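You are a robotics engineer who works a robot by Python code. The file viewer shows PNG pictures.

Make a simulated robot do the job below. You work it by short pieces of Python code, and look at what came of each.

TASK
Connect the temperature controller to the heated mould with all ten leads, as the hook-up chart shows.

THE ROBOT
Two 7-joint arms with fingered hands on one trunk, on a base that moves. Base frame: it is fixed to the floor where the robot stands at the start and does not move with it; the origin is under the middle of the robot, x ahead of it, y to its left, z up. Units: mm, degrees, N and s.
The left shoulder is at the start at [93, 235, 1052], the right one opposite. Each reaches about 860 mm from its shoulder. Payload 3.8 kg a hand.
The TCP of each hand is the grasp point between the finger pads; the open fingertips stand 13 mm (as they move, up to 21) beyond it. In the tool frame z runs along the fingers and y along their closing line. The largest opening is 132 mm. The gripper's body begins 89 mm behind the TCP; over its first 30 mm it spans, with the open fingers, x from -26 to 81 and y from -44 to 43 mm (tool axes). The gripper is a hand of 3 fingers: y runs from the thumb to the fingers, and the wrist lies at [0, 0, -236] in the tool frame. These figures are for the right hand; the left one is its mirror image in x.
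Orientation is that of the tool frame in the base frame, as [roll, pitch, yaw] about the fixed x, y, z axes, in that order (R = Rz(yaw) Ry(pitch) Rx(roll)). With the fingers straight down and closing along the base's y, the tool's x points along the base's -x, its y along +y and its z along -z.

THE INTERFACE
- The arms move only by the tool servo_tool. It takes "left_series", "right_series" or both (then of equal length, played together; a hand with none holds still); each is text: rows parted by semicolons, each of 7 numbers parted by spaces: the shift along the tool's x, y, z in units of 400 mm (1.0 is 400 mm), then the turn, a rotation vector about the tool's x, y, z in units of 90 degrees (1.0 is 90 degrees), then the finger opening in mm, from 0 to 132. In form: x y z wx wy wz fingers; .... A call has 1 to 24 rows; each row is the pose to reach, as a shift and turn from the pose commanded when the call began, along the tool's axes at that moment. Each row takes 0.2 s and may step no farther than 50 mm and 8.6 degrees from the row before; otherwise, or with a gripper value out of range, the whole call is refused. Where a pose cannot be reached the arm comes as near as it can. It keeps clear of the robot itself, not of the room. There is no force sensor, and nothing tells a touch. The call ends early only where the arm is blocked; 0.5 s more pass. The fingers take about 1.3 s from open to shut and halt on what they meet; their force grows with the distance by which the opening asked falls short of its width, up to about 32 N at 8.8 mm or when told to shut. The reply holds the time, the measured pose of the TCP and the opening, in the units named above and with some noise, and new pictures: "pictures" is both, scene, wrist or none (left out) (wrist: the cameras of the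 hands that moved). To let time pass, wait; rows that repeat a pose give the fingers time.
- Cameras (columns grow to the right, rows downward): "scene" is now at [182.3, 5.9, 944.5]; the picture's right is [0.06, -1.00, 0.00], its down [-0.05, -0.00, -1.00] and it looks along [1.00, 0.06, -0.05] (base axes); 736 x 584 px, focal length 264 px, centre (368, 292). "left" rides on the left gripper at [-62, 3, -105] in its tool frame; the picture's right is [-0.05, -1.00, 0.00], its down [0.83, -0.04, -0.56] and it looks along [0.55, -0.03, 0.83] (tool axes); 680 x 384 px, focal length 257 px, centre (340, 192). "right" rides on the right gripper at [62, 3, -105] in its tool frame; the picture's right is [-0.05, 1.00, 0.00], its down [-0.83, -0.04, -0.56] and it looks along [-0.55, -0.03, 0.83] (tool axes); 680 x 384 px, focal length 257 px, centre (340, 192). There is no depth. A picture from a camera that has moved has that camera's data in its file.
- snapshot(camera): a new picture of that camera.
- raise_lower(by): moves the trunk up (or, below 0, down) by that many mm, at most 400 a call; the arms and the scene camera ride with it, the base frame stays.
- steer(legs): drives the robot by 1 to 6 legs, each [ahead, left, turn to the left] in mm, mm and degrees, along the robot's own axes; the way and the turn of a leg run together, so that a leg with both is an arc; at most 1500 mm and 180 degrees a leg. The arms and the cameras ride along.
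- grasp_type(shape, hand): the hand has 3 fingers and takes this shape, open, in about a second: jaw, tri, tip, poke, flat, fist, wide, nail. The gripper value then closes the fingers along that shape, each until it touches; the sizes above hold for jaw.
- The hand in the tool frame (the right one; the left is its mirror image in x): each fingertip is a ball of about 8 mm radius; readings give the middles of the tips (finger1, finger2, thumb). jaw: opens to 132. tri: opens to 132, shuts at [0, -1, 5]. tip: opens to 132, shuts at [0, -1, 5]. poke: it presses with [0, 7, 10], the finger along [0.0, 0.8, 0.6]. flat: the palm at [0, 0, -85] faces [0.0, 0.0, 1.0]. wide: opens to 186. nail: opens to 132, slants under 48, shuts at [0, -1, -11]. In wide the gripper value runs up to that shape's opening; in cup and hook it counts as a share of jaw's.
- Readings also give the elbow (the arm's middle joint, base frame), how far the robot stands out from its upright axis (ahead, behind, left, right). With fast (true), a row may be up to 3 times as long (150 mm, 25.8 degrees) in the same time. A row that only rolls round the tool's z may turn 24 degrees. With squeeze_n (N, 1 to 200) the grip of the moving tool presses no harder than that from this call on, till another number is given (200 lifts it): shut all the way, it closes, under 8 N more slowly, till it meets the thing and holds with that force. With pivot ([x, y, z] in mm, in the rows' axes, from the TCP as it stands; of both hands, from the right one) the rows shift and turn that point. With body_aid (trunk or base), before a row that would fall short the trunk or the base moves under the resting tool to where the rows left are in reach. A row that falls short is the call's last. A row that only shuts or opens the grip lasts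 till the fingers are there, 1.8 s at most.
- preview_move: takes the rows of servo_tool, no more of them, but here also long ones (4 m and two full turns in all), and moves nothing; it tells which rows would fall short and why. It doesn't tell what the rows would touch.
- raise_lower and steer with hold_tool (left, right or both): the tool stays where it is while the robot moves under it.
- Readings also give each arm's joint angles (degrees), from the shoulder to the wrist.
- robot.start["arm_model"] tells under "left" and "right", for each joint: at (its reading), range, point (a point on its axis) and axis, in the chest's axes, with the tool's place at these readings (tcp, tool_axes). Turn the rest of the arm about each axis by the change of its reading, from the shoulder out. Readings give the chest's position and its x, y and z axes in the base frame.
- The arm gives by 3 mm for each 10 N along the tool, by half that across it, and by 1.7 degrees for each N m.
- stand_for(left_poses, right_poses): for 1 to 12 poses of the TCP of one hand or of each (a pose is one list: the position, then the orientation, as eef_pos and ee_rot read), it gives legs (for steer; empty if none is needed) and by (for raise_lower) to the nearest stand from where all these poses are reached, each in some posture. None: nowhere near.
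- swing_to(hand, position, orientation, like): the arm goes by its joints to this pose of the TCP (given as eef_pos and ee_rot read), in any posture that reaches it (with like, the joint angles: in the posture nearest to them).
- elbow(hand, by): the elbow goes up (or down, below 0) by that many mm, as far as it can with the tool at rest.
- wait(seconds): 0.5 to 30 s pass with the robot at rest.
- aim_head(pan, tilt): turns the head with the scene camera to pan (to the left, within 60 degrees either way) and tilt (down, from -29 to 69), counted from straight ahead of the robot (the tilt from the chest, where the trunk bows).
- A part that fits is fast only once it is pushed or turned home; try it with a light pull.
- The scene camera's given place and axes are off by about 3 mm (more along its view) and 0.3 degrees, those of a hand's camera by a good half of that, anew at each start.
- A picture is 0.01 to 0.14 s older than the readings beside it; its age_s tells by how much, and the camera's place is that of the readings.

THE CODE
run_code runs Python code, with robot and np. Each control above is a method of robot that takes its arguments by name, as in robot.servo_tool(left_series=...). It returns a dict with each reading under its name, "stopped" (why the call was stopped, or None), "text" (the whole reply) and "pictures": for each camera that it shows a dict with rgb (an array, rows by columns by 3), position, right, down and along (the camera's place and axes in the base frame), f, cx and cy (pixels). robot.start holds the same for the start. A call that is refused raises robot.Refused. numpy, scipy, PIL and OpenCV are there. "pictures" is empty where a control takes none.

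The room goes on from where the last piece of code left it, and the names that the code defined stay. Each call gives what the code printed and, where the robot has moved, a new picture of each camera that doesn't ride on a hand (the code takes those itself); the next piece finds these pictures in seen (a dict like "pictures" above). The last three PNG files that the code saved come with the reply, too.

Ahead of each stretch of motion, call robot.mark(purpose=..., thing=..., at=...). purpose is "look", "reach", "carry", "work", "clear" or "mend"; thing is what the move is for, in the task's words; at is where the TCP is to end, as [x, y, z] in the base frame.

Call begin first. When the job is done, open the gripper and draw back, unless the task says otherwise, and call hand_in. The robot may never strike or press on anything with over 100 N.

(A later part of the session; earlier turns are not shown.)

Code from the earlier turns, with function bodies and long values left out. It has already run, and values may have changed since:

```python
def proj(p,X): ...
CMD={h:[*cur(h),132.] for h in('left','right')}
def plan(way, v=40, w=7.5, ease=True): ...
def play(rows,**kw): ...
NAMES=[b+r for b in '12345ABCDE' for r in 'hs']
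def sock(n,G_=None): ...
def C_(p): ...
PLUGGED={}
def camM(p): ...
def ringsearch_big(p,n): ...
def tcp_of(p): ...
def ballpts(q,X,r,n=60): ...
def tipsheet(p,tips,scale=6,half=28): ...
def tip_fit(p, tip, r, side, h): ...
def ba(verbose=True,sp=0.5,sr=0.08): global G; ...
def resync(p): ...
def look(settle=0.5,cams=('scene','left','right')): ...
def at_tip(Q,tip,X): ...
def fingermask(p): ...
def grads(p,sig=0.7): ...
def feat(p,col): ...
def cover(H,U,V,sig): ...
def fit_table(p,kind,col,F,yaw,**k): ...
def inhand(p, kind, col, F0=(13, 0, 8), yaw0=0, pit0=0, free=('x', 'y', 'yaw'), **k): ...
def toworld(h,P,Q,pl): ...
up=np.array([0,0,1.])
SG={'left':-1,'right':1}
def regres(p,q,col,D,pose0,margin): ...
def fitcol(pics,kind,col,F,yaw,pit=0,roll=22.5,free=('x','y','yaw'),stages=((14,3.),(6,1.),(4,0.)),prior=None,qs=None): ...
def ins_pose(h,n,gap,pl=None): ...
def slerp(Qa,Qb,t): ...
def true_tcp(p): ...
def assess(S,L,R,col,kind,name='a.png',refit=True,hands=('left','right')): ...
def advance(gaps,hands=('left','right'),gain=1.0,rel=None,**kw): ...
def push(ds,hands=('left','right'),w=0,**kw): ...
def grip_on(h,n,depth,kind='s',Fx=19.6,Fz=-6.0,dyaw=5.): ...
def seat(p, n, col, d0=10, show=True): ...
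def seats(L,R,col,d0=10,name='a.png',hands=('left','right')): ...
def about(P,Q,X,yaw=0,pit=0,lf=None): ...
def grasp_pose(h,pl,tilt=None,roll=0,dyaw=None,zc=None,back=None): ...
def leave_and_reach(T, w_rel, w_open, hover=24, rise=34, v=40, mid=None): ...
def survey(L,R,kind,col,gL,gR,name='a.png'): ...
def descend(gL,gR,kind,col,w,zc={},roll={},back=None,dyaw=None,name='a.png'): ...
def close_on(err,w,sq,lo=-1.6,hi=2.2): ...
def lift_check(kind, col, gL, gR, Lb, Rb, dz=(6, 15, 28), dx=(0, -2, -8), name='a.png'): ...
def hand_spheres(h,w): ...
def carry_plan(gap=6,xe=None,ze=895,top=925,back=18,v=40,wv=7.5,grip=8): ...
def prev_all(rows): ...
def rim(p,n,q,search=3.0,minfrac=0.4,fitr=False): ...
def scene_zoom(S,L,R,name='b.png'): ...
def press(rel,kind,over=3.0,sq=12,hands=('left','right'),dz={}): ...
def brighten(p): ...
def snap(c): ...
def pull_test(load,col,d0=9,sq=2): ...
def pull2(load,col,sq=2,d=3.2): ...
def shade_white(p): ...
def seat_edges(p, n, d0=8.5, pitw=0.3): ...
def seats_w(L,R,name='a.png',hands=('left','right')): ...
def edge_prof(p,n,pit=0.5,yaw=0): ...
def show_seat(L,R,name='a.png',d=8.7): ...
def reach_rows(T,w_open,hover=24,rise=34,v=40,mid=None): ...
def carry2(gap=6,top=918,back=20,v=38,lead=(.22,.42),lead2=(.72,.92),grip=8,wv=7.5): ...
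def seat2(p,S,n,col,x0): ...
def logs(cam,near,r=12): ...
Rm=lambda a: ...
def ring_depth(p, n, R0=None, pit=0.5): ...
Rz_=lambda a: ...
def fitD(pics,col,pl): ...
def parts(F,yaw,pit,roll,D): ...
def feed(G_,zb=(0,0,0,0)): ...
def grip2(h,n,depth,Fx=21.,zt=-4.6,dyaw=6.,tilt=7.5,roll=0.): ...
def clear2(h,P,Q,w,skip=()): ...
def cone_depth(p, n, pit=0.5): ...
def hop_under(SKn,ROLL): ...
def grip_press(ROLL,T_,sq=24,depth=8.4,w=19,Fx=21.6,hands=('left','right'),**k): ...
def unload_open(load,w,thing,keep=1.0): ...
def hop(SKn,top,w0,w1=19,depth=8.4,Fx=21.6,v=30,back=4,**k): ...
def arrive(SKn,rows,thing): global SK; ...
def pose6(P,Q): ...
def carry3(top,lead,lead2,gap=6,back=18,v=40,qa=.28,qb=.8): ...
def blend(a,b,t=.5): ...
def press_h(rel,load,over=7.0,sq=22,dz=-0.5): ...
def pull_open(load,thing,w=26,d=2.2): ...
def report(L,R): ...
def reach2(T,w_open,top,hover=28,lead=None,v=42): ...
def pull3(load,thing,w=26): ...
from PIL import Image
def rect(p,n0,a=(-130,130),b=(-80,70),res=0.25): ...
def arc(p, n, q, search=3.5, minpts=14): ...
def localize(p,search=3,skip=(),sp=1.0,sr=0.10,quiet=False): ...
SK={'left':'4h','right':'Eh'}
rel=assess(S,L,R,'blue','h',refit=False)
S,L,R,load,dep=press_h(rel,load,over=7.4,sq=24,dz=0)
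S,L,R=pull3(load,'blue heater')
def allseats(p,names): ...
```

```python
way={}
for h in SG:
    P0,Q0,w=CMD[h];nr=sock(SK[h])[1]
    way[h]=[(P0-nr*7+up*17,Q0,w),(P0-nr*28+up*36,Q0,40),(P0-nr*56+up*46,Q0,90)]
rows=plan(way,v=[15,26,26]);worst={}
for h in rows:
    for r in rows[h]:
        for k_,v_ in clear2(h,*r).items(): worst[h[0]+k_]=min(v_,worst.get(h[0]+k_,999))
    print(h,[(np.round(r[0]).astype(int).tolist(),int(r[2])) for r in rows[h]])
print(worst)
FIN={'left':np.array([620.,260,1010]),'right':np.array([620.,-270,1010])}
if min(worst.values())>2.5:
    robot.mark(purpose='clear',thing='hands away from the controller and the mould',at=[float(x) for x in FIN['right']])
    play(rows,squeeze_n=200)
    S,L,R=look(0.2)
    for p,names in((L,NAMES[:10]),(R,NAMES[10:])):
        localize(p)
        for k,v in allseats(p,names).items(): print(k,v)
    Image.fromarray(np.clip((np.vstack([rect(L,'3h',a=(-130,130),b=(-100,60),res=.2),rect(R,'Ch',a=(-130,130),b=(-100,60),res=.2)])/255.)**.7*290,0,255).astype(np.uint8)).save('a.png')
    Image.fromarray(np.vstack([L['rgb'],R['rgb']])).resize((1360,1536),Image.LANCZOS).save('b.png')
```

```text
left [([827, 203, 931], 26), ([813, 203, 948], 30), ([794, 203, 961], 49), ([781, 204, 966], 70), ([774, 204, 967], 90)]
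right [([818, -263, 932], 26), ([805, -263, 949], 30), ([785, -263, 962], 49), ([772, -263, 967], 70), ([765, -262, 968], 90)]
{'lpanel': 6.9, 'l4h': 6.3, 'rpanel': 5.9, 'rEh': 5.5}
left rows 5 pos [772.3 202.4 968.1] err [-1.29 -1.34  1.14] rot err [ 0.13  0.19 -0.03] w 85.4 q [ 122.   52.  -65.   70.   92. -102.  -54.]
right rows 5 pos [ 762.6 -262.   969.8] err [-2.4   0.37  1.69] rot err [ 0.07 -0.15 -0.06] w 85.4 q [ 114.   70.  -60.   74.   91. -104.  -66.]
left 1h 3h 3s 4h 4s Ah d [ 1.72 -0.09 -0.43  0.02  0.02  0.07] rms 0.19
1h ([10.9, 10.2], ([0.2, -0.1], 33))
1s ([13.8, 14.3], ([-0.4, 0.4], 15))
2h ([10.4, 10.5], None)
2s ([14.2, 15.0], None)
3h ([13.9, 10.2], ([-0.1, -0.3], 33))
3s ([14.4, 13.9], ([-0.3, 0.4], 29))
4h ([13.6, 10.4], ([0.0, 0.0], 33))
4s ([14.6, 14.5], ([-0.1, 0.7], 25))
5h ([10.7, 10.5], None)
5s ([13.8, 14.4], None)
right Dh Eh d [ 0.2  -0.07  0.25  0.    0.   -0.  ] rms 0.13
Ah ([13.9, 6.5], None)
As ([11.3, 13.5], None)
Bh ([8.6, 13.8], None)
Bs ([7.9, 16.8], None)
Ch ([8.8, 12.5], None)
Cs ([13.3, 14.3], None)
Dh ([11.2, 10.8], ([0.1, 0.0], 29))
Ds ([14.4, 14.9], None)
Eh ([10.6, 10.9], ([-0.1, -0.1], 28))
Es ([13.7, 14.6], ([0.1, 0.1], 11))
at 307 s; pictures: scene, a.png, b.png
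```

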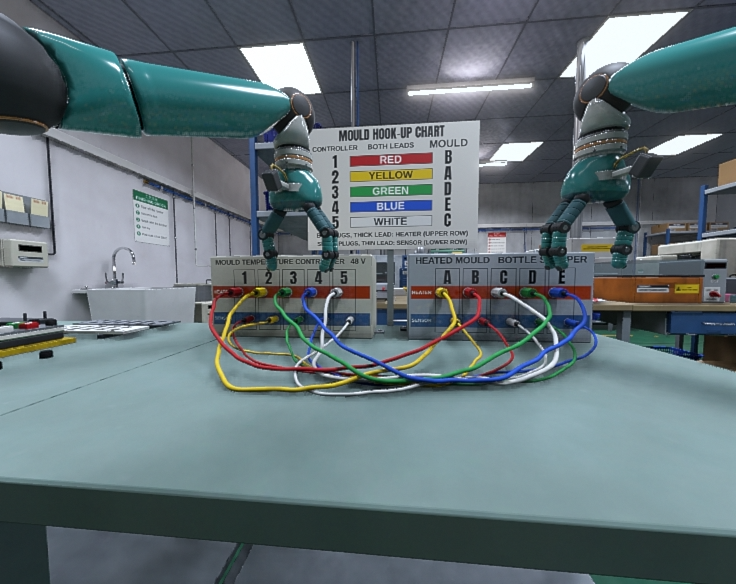

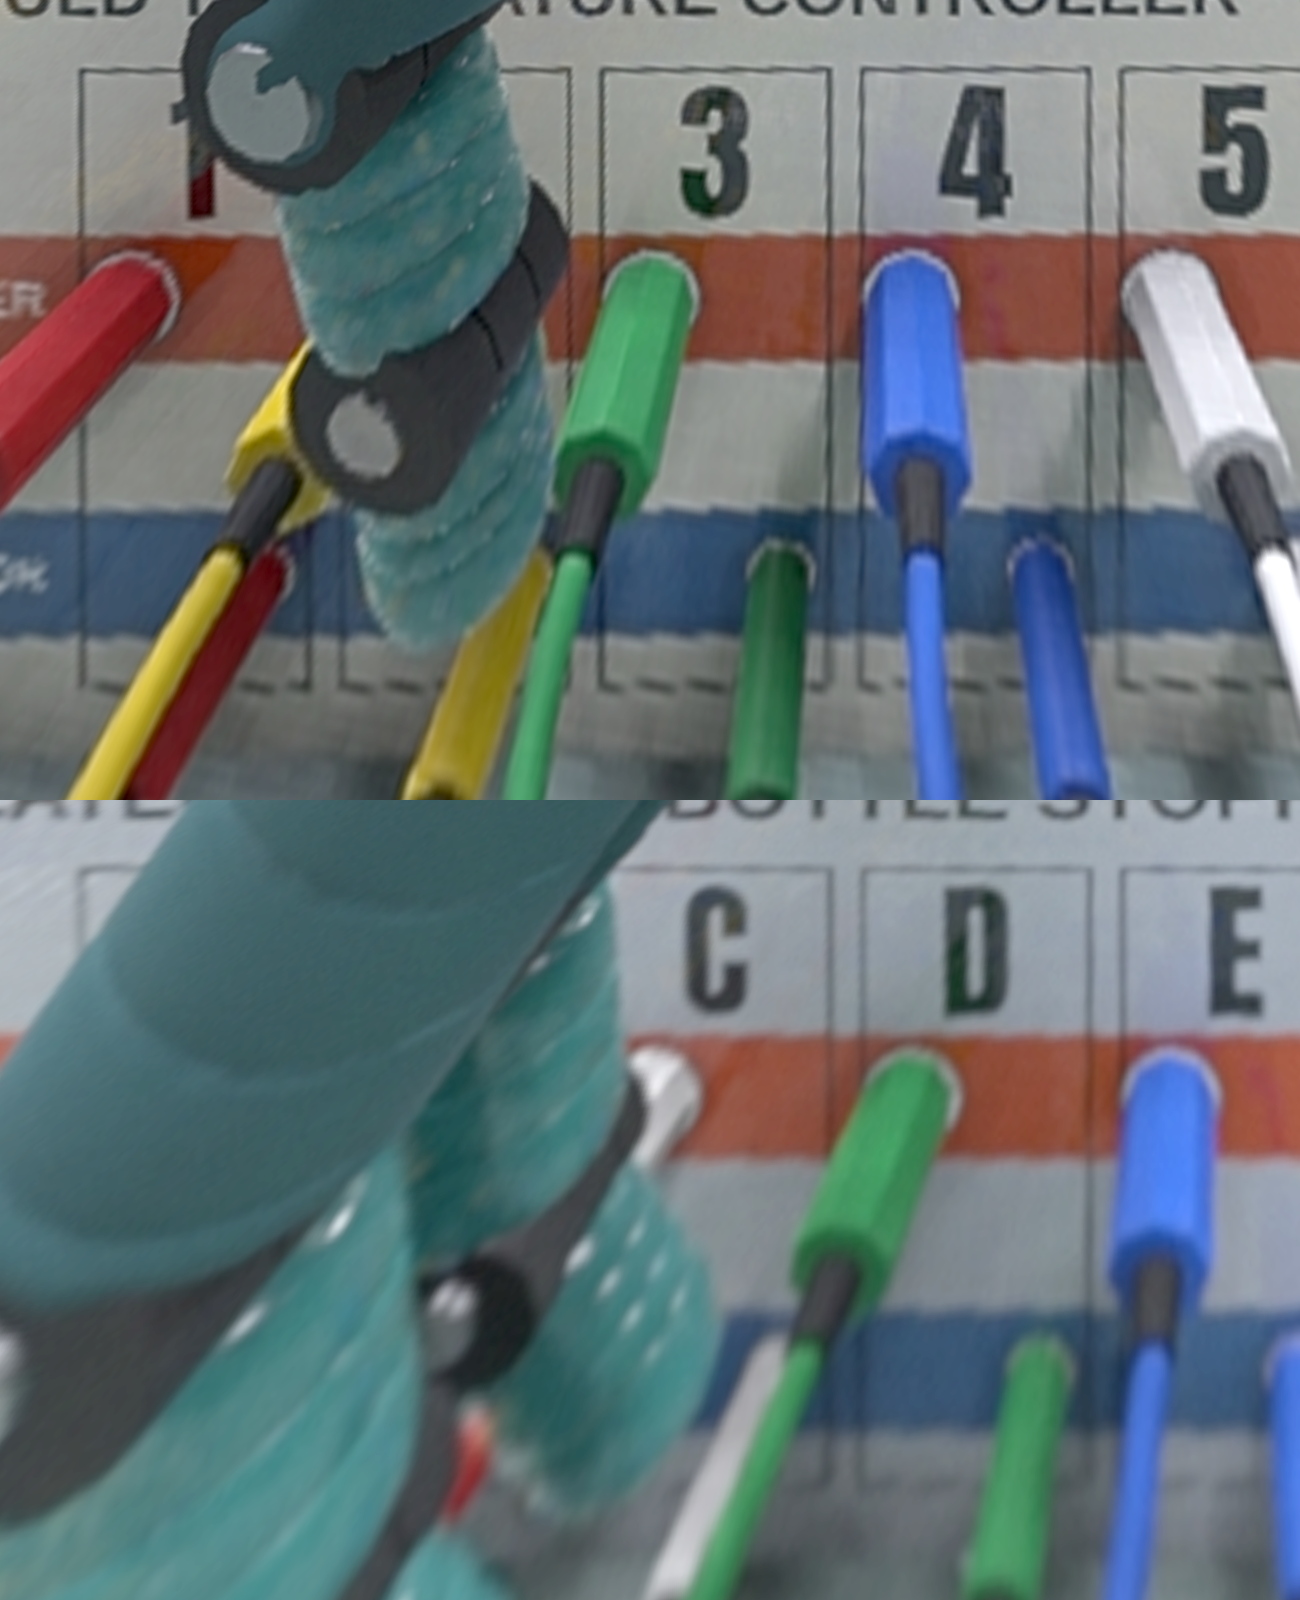

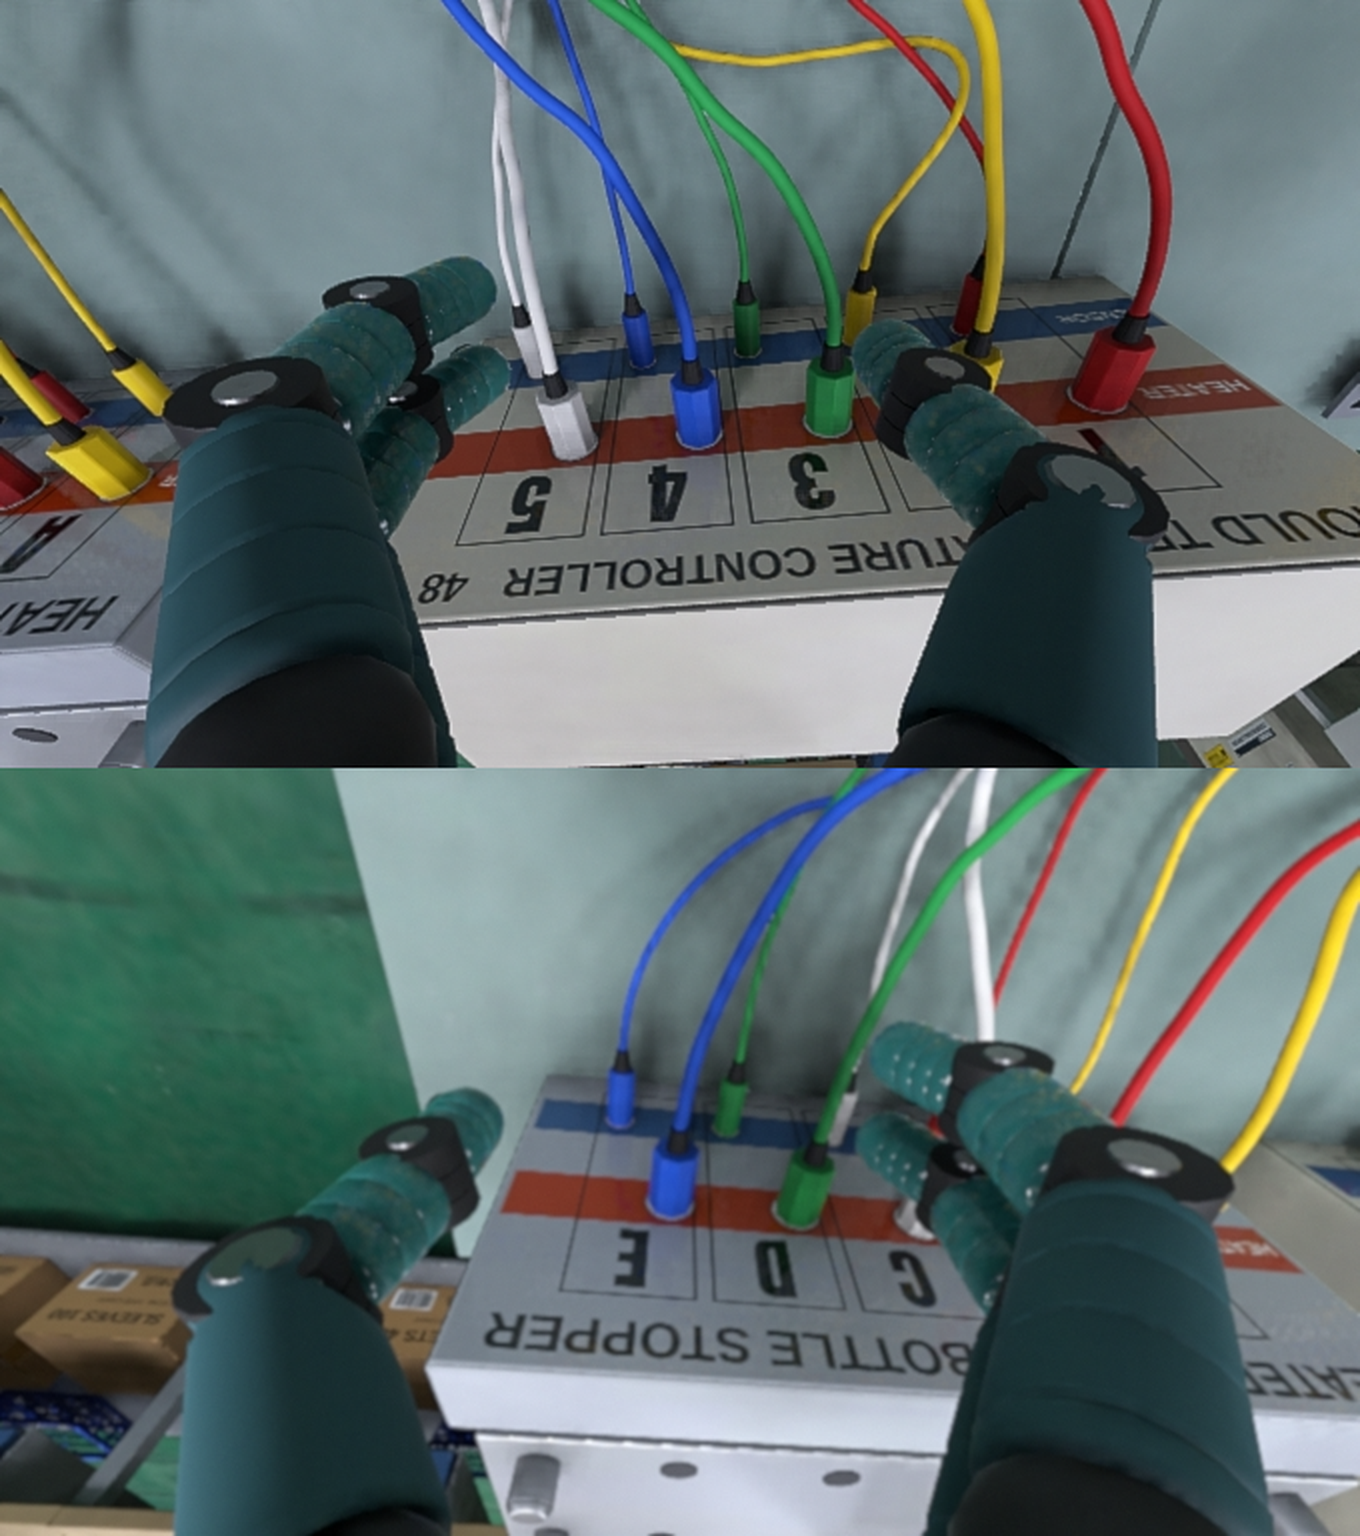

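```python
FIN={'left':np.array([630.,235,1000]),'right':np.array([630.,-205,1000])}
rows={h:[(CMD[h][0]+(FIN[h]-CMD[h][0])*t,CMD[h][1],90+40*min(1,t*1.3)) for t in(.1,.3,.53,.75,.92,1)] for h in SG}
prev_all(rows)
robot.mark(purpose='clear',thing='hands away from the controller and the mould',at=[float(x) for x in FIN['right']])
play(rows)
S,L,R=look(0.5)
for p,names in((L,NAMES[:10]),(R,NAMES[10:])):
    localize(p)
    for k,v in allseats(p,names).items(): print(k,v)
Image.fromarray(np.clip((np.vstack([rect(L,'3h',a=(-160,140),b=(-110,60),res=.25),rect(R,'Ch',a=(-160,140),b=(-110,60),res=.25)])/255.)**.8*280,0,255).astype(np.uint8)).save('a.png')
Image.fromarray(np.vstack([L['rgb'],R['rgb']])).resize((1360,1536),Image.LANCZOS).save('b.png')
Image.fromarray(S['rgb'][110:410,190:620]).resize((1505,1050),Image.LANCZOS).save('c.png')
```

```text
every row is in reach
left rows 6 pos [628.5 238.2 998.6] err [-1.5  3.2 -1.4] rot err [ 0.17 -0.11 -0.14] w 131.8 q [ 124.   73.  -63.  108.  106. -103.  -35.]
right rows 6 pos [ 630.1 -205.5  999. ] err [ 0.1 -0.5 -1. ] rot err [-0.11 -0.15 -0.1 ] w 130.3 q [ 115.   82.  -55.  108.  105. -106.  -40.]
left 1h 1s 2h 2s 3h 3s 4h Dh d [ 0.88 -0.88  0.23  0.06  0.02 -0.01] rms 0.26
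1h ([14.9, 12.0], ([0.2, 0.2], 31))
1s ([14.7, 14.7], ([0.3, 0.9], 19))
2h ([11.0, 11.7], ([0.2, -0.6], 26))
2s ([15.3, 16.9], ([-0.4, 0.5], 16))
3h ([14.9, 10.9], ([-0.2, -0.1], 28))
3s ([15.2, 14.4], ([-0.6, 0.4], 16))
4h ([14.9, 11.4], ([-0.3, 0.2], 32))
4s ([15.5, 15.8], ([-0.2, 0.7], 14))
5h ([10.6, 11.5], None)
5s ([14.7, 14.6], None)
no rings
Ah ([9.3, 11.2], None)
As ([12.1, 14.8], None)
Bh ([11.6, 11.1], None)
Bs ([12.8, 15.0], None)
Ch ([9.3, 11.3], None)
Cs ([11.7, 14.7], None)
Dh ([14.9, 11.4], None)
Ds ([13.7, 15.2], None)
Eh ([11.1, 11.8], None)
Es ([12.9, 15.5], None)
at 309 s; pictures: scene, a.png, b.png, c.png
```

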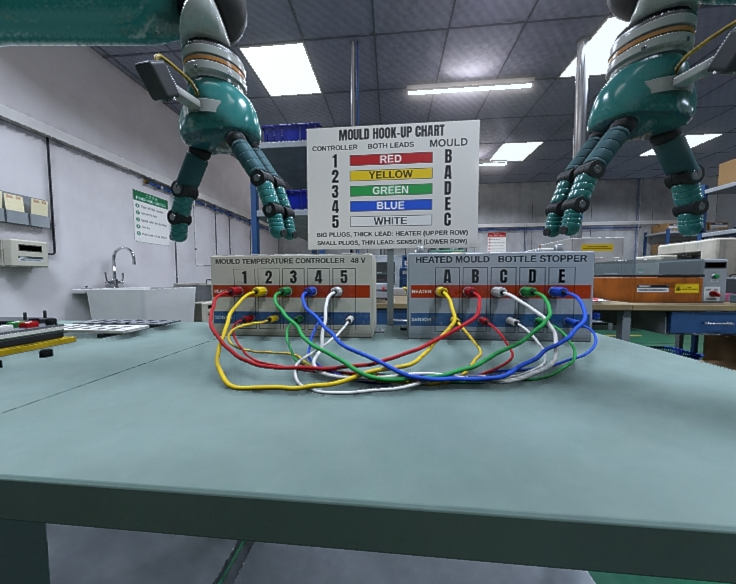

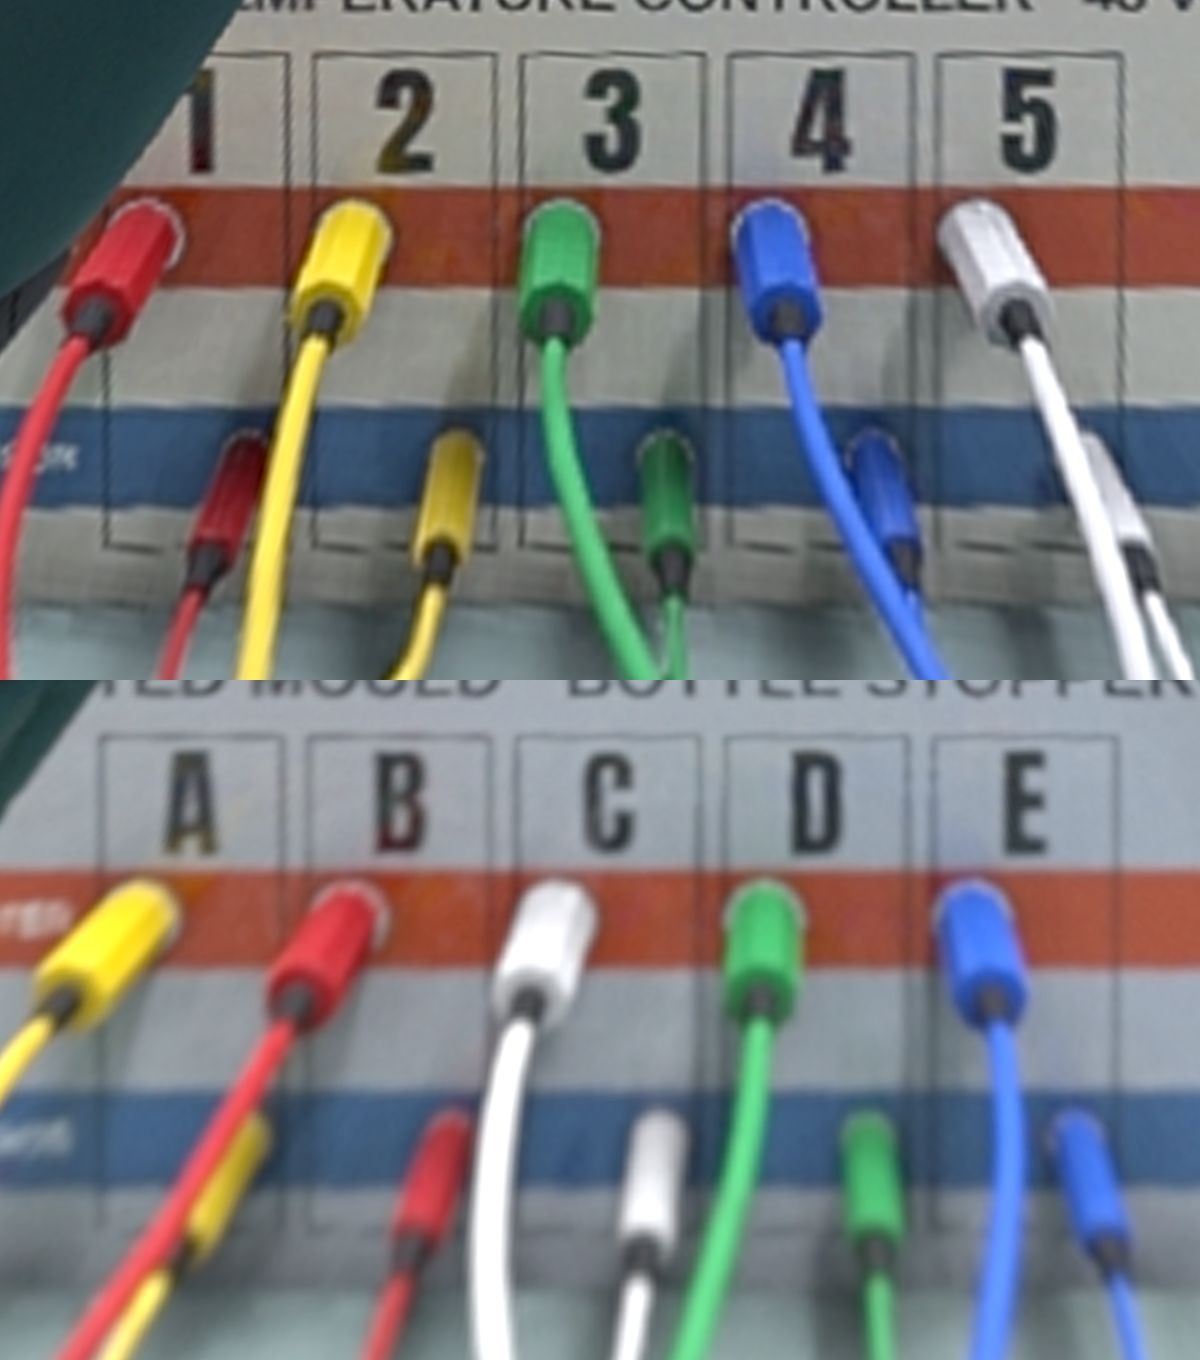

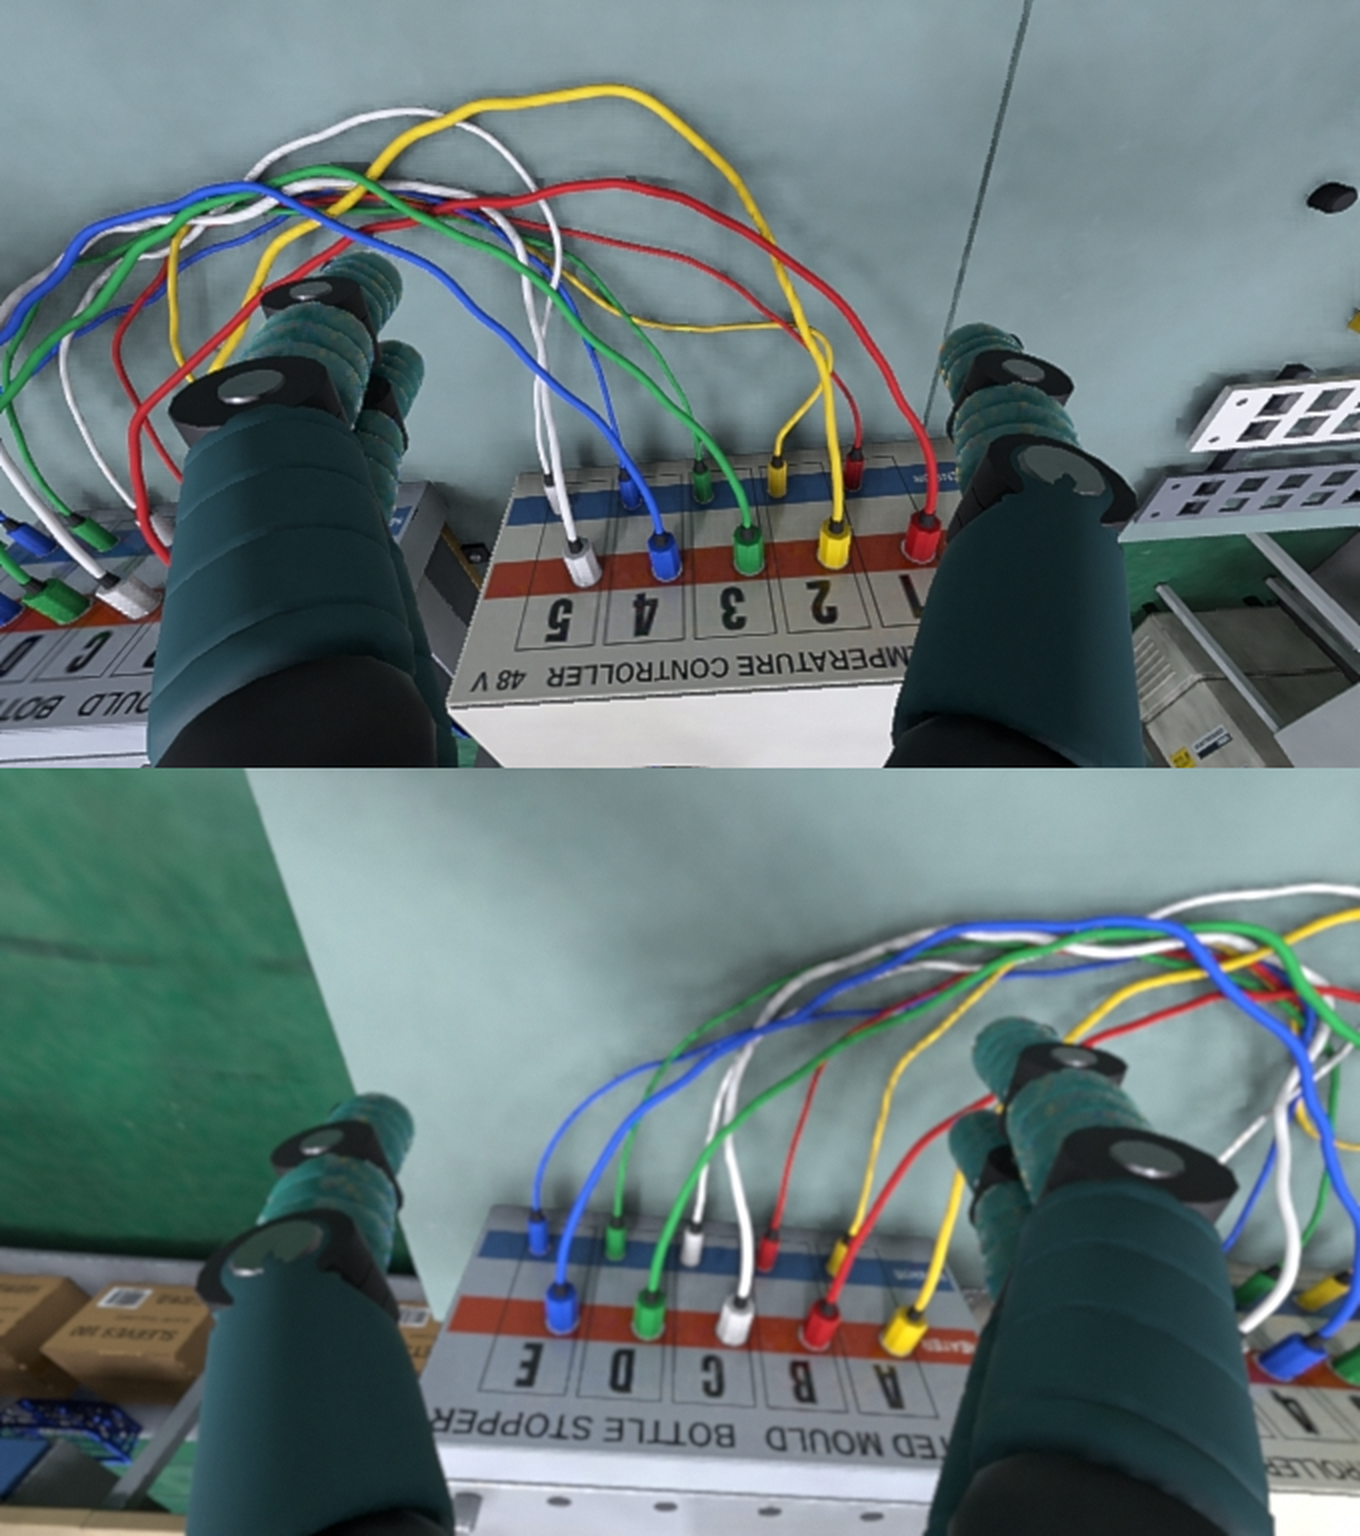

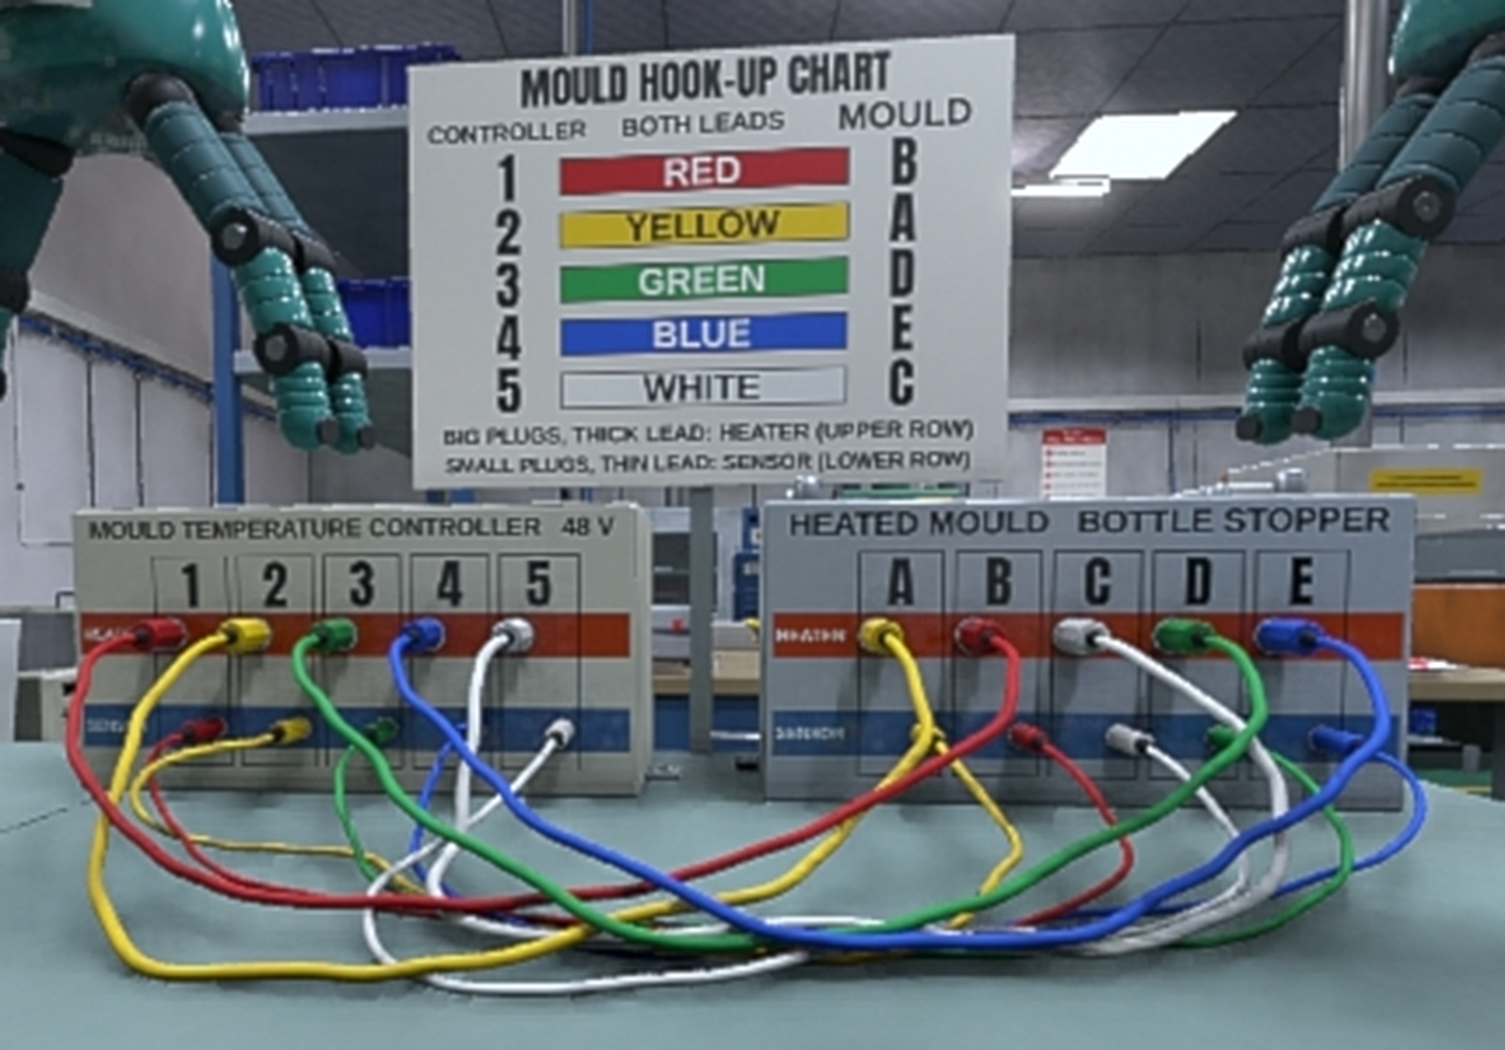

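Request:
hand_in()

```text
Handed in.
```

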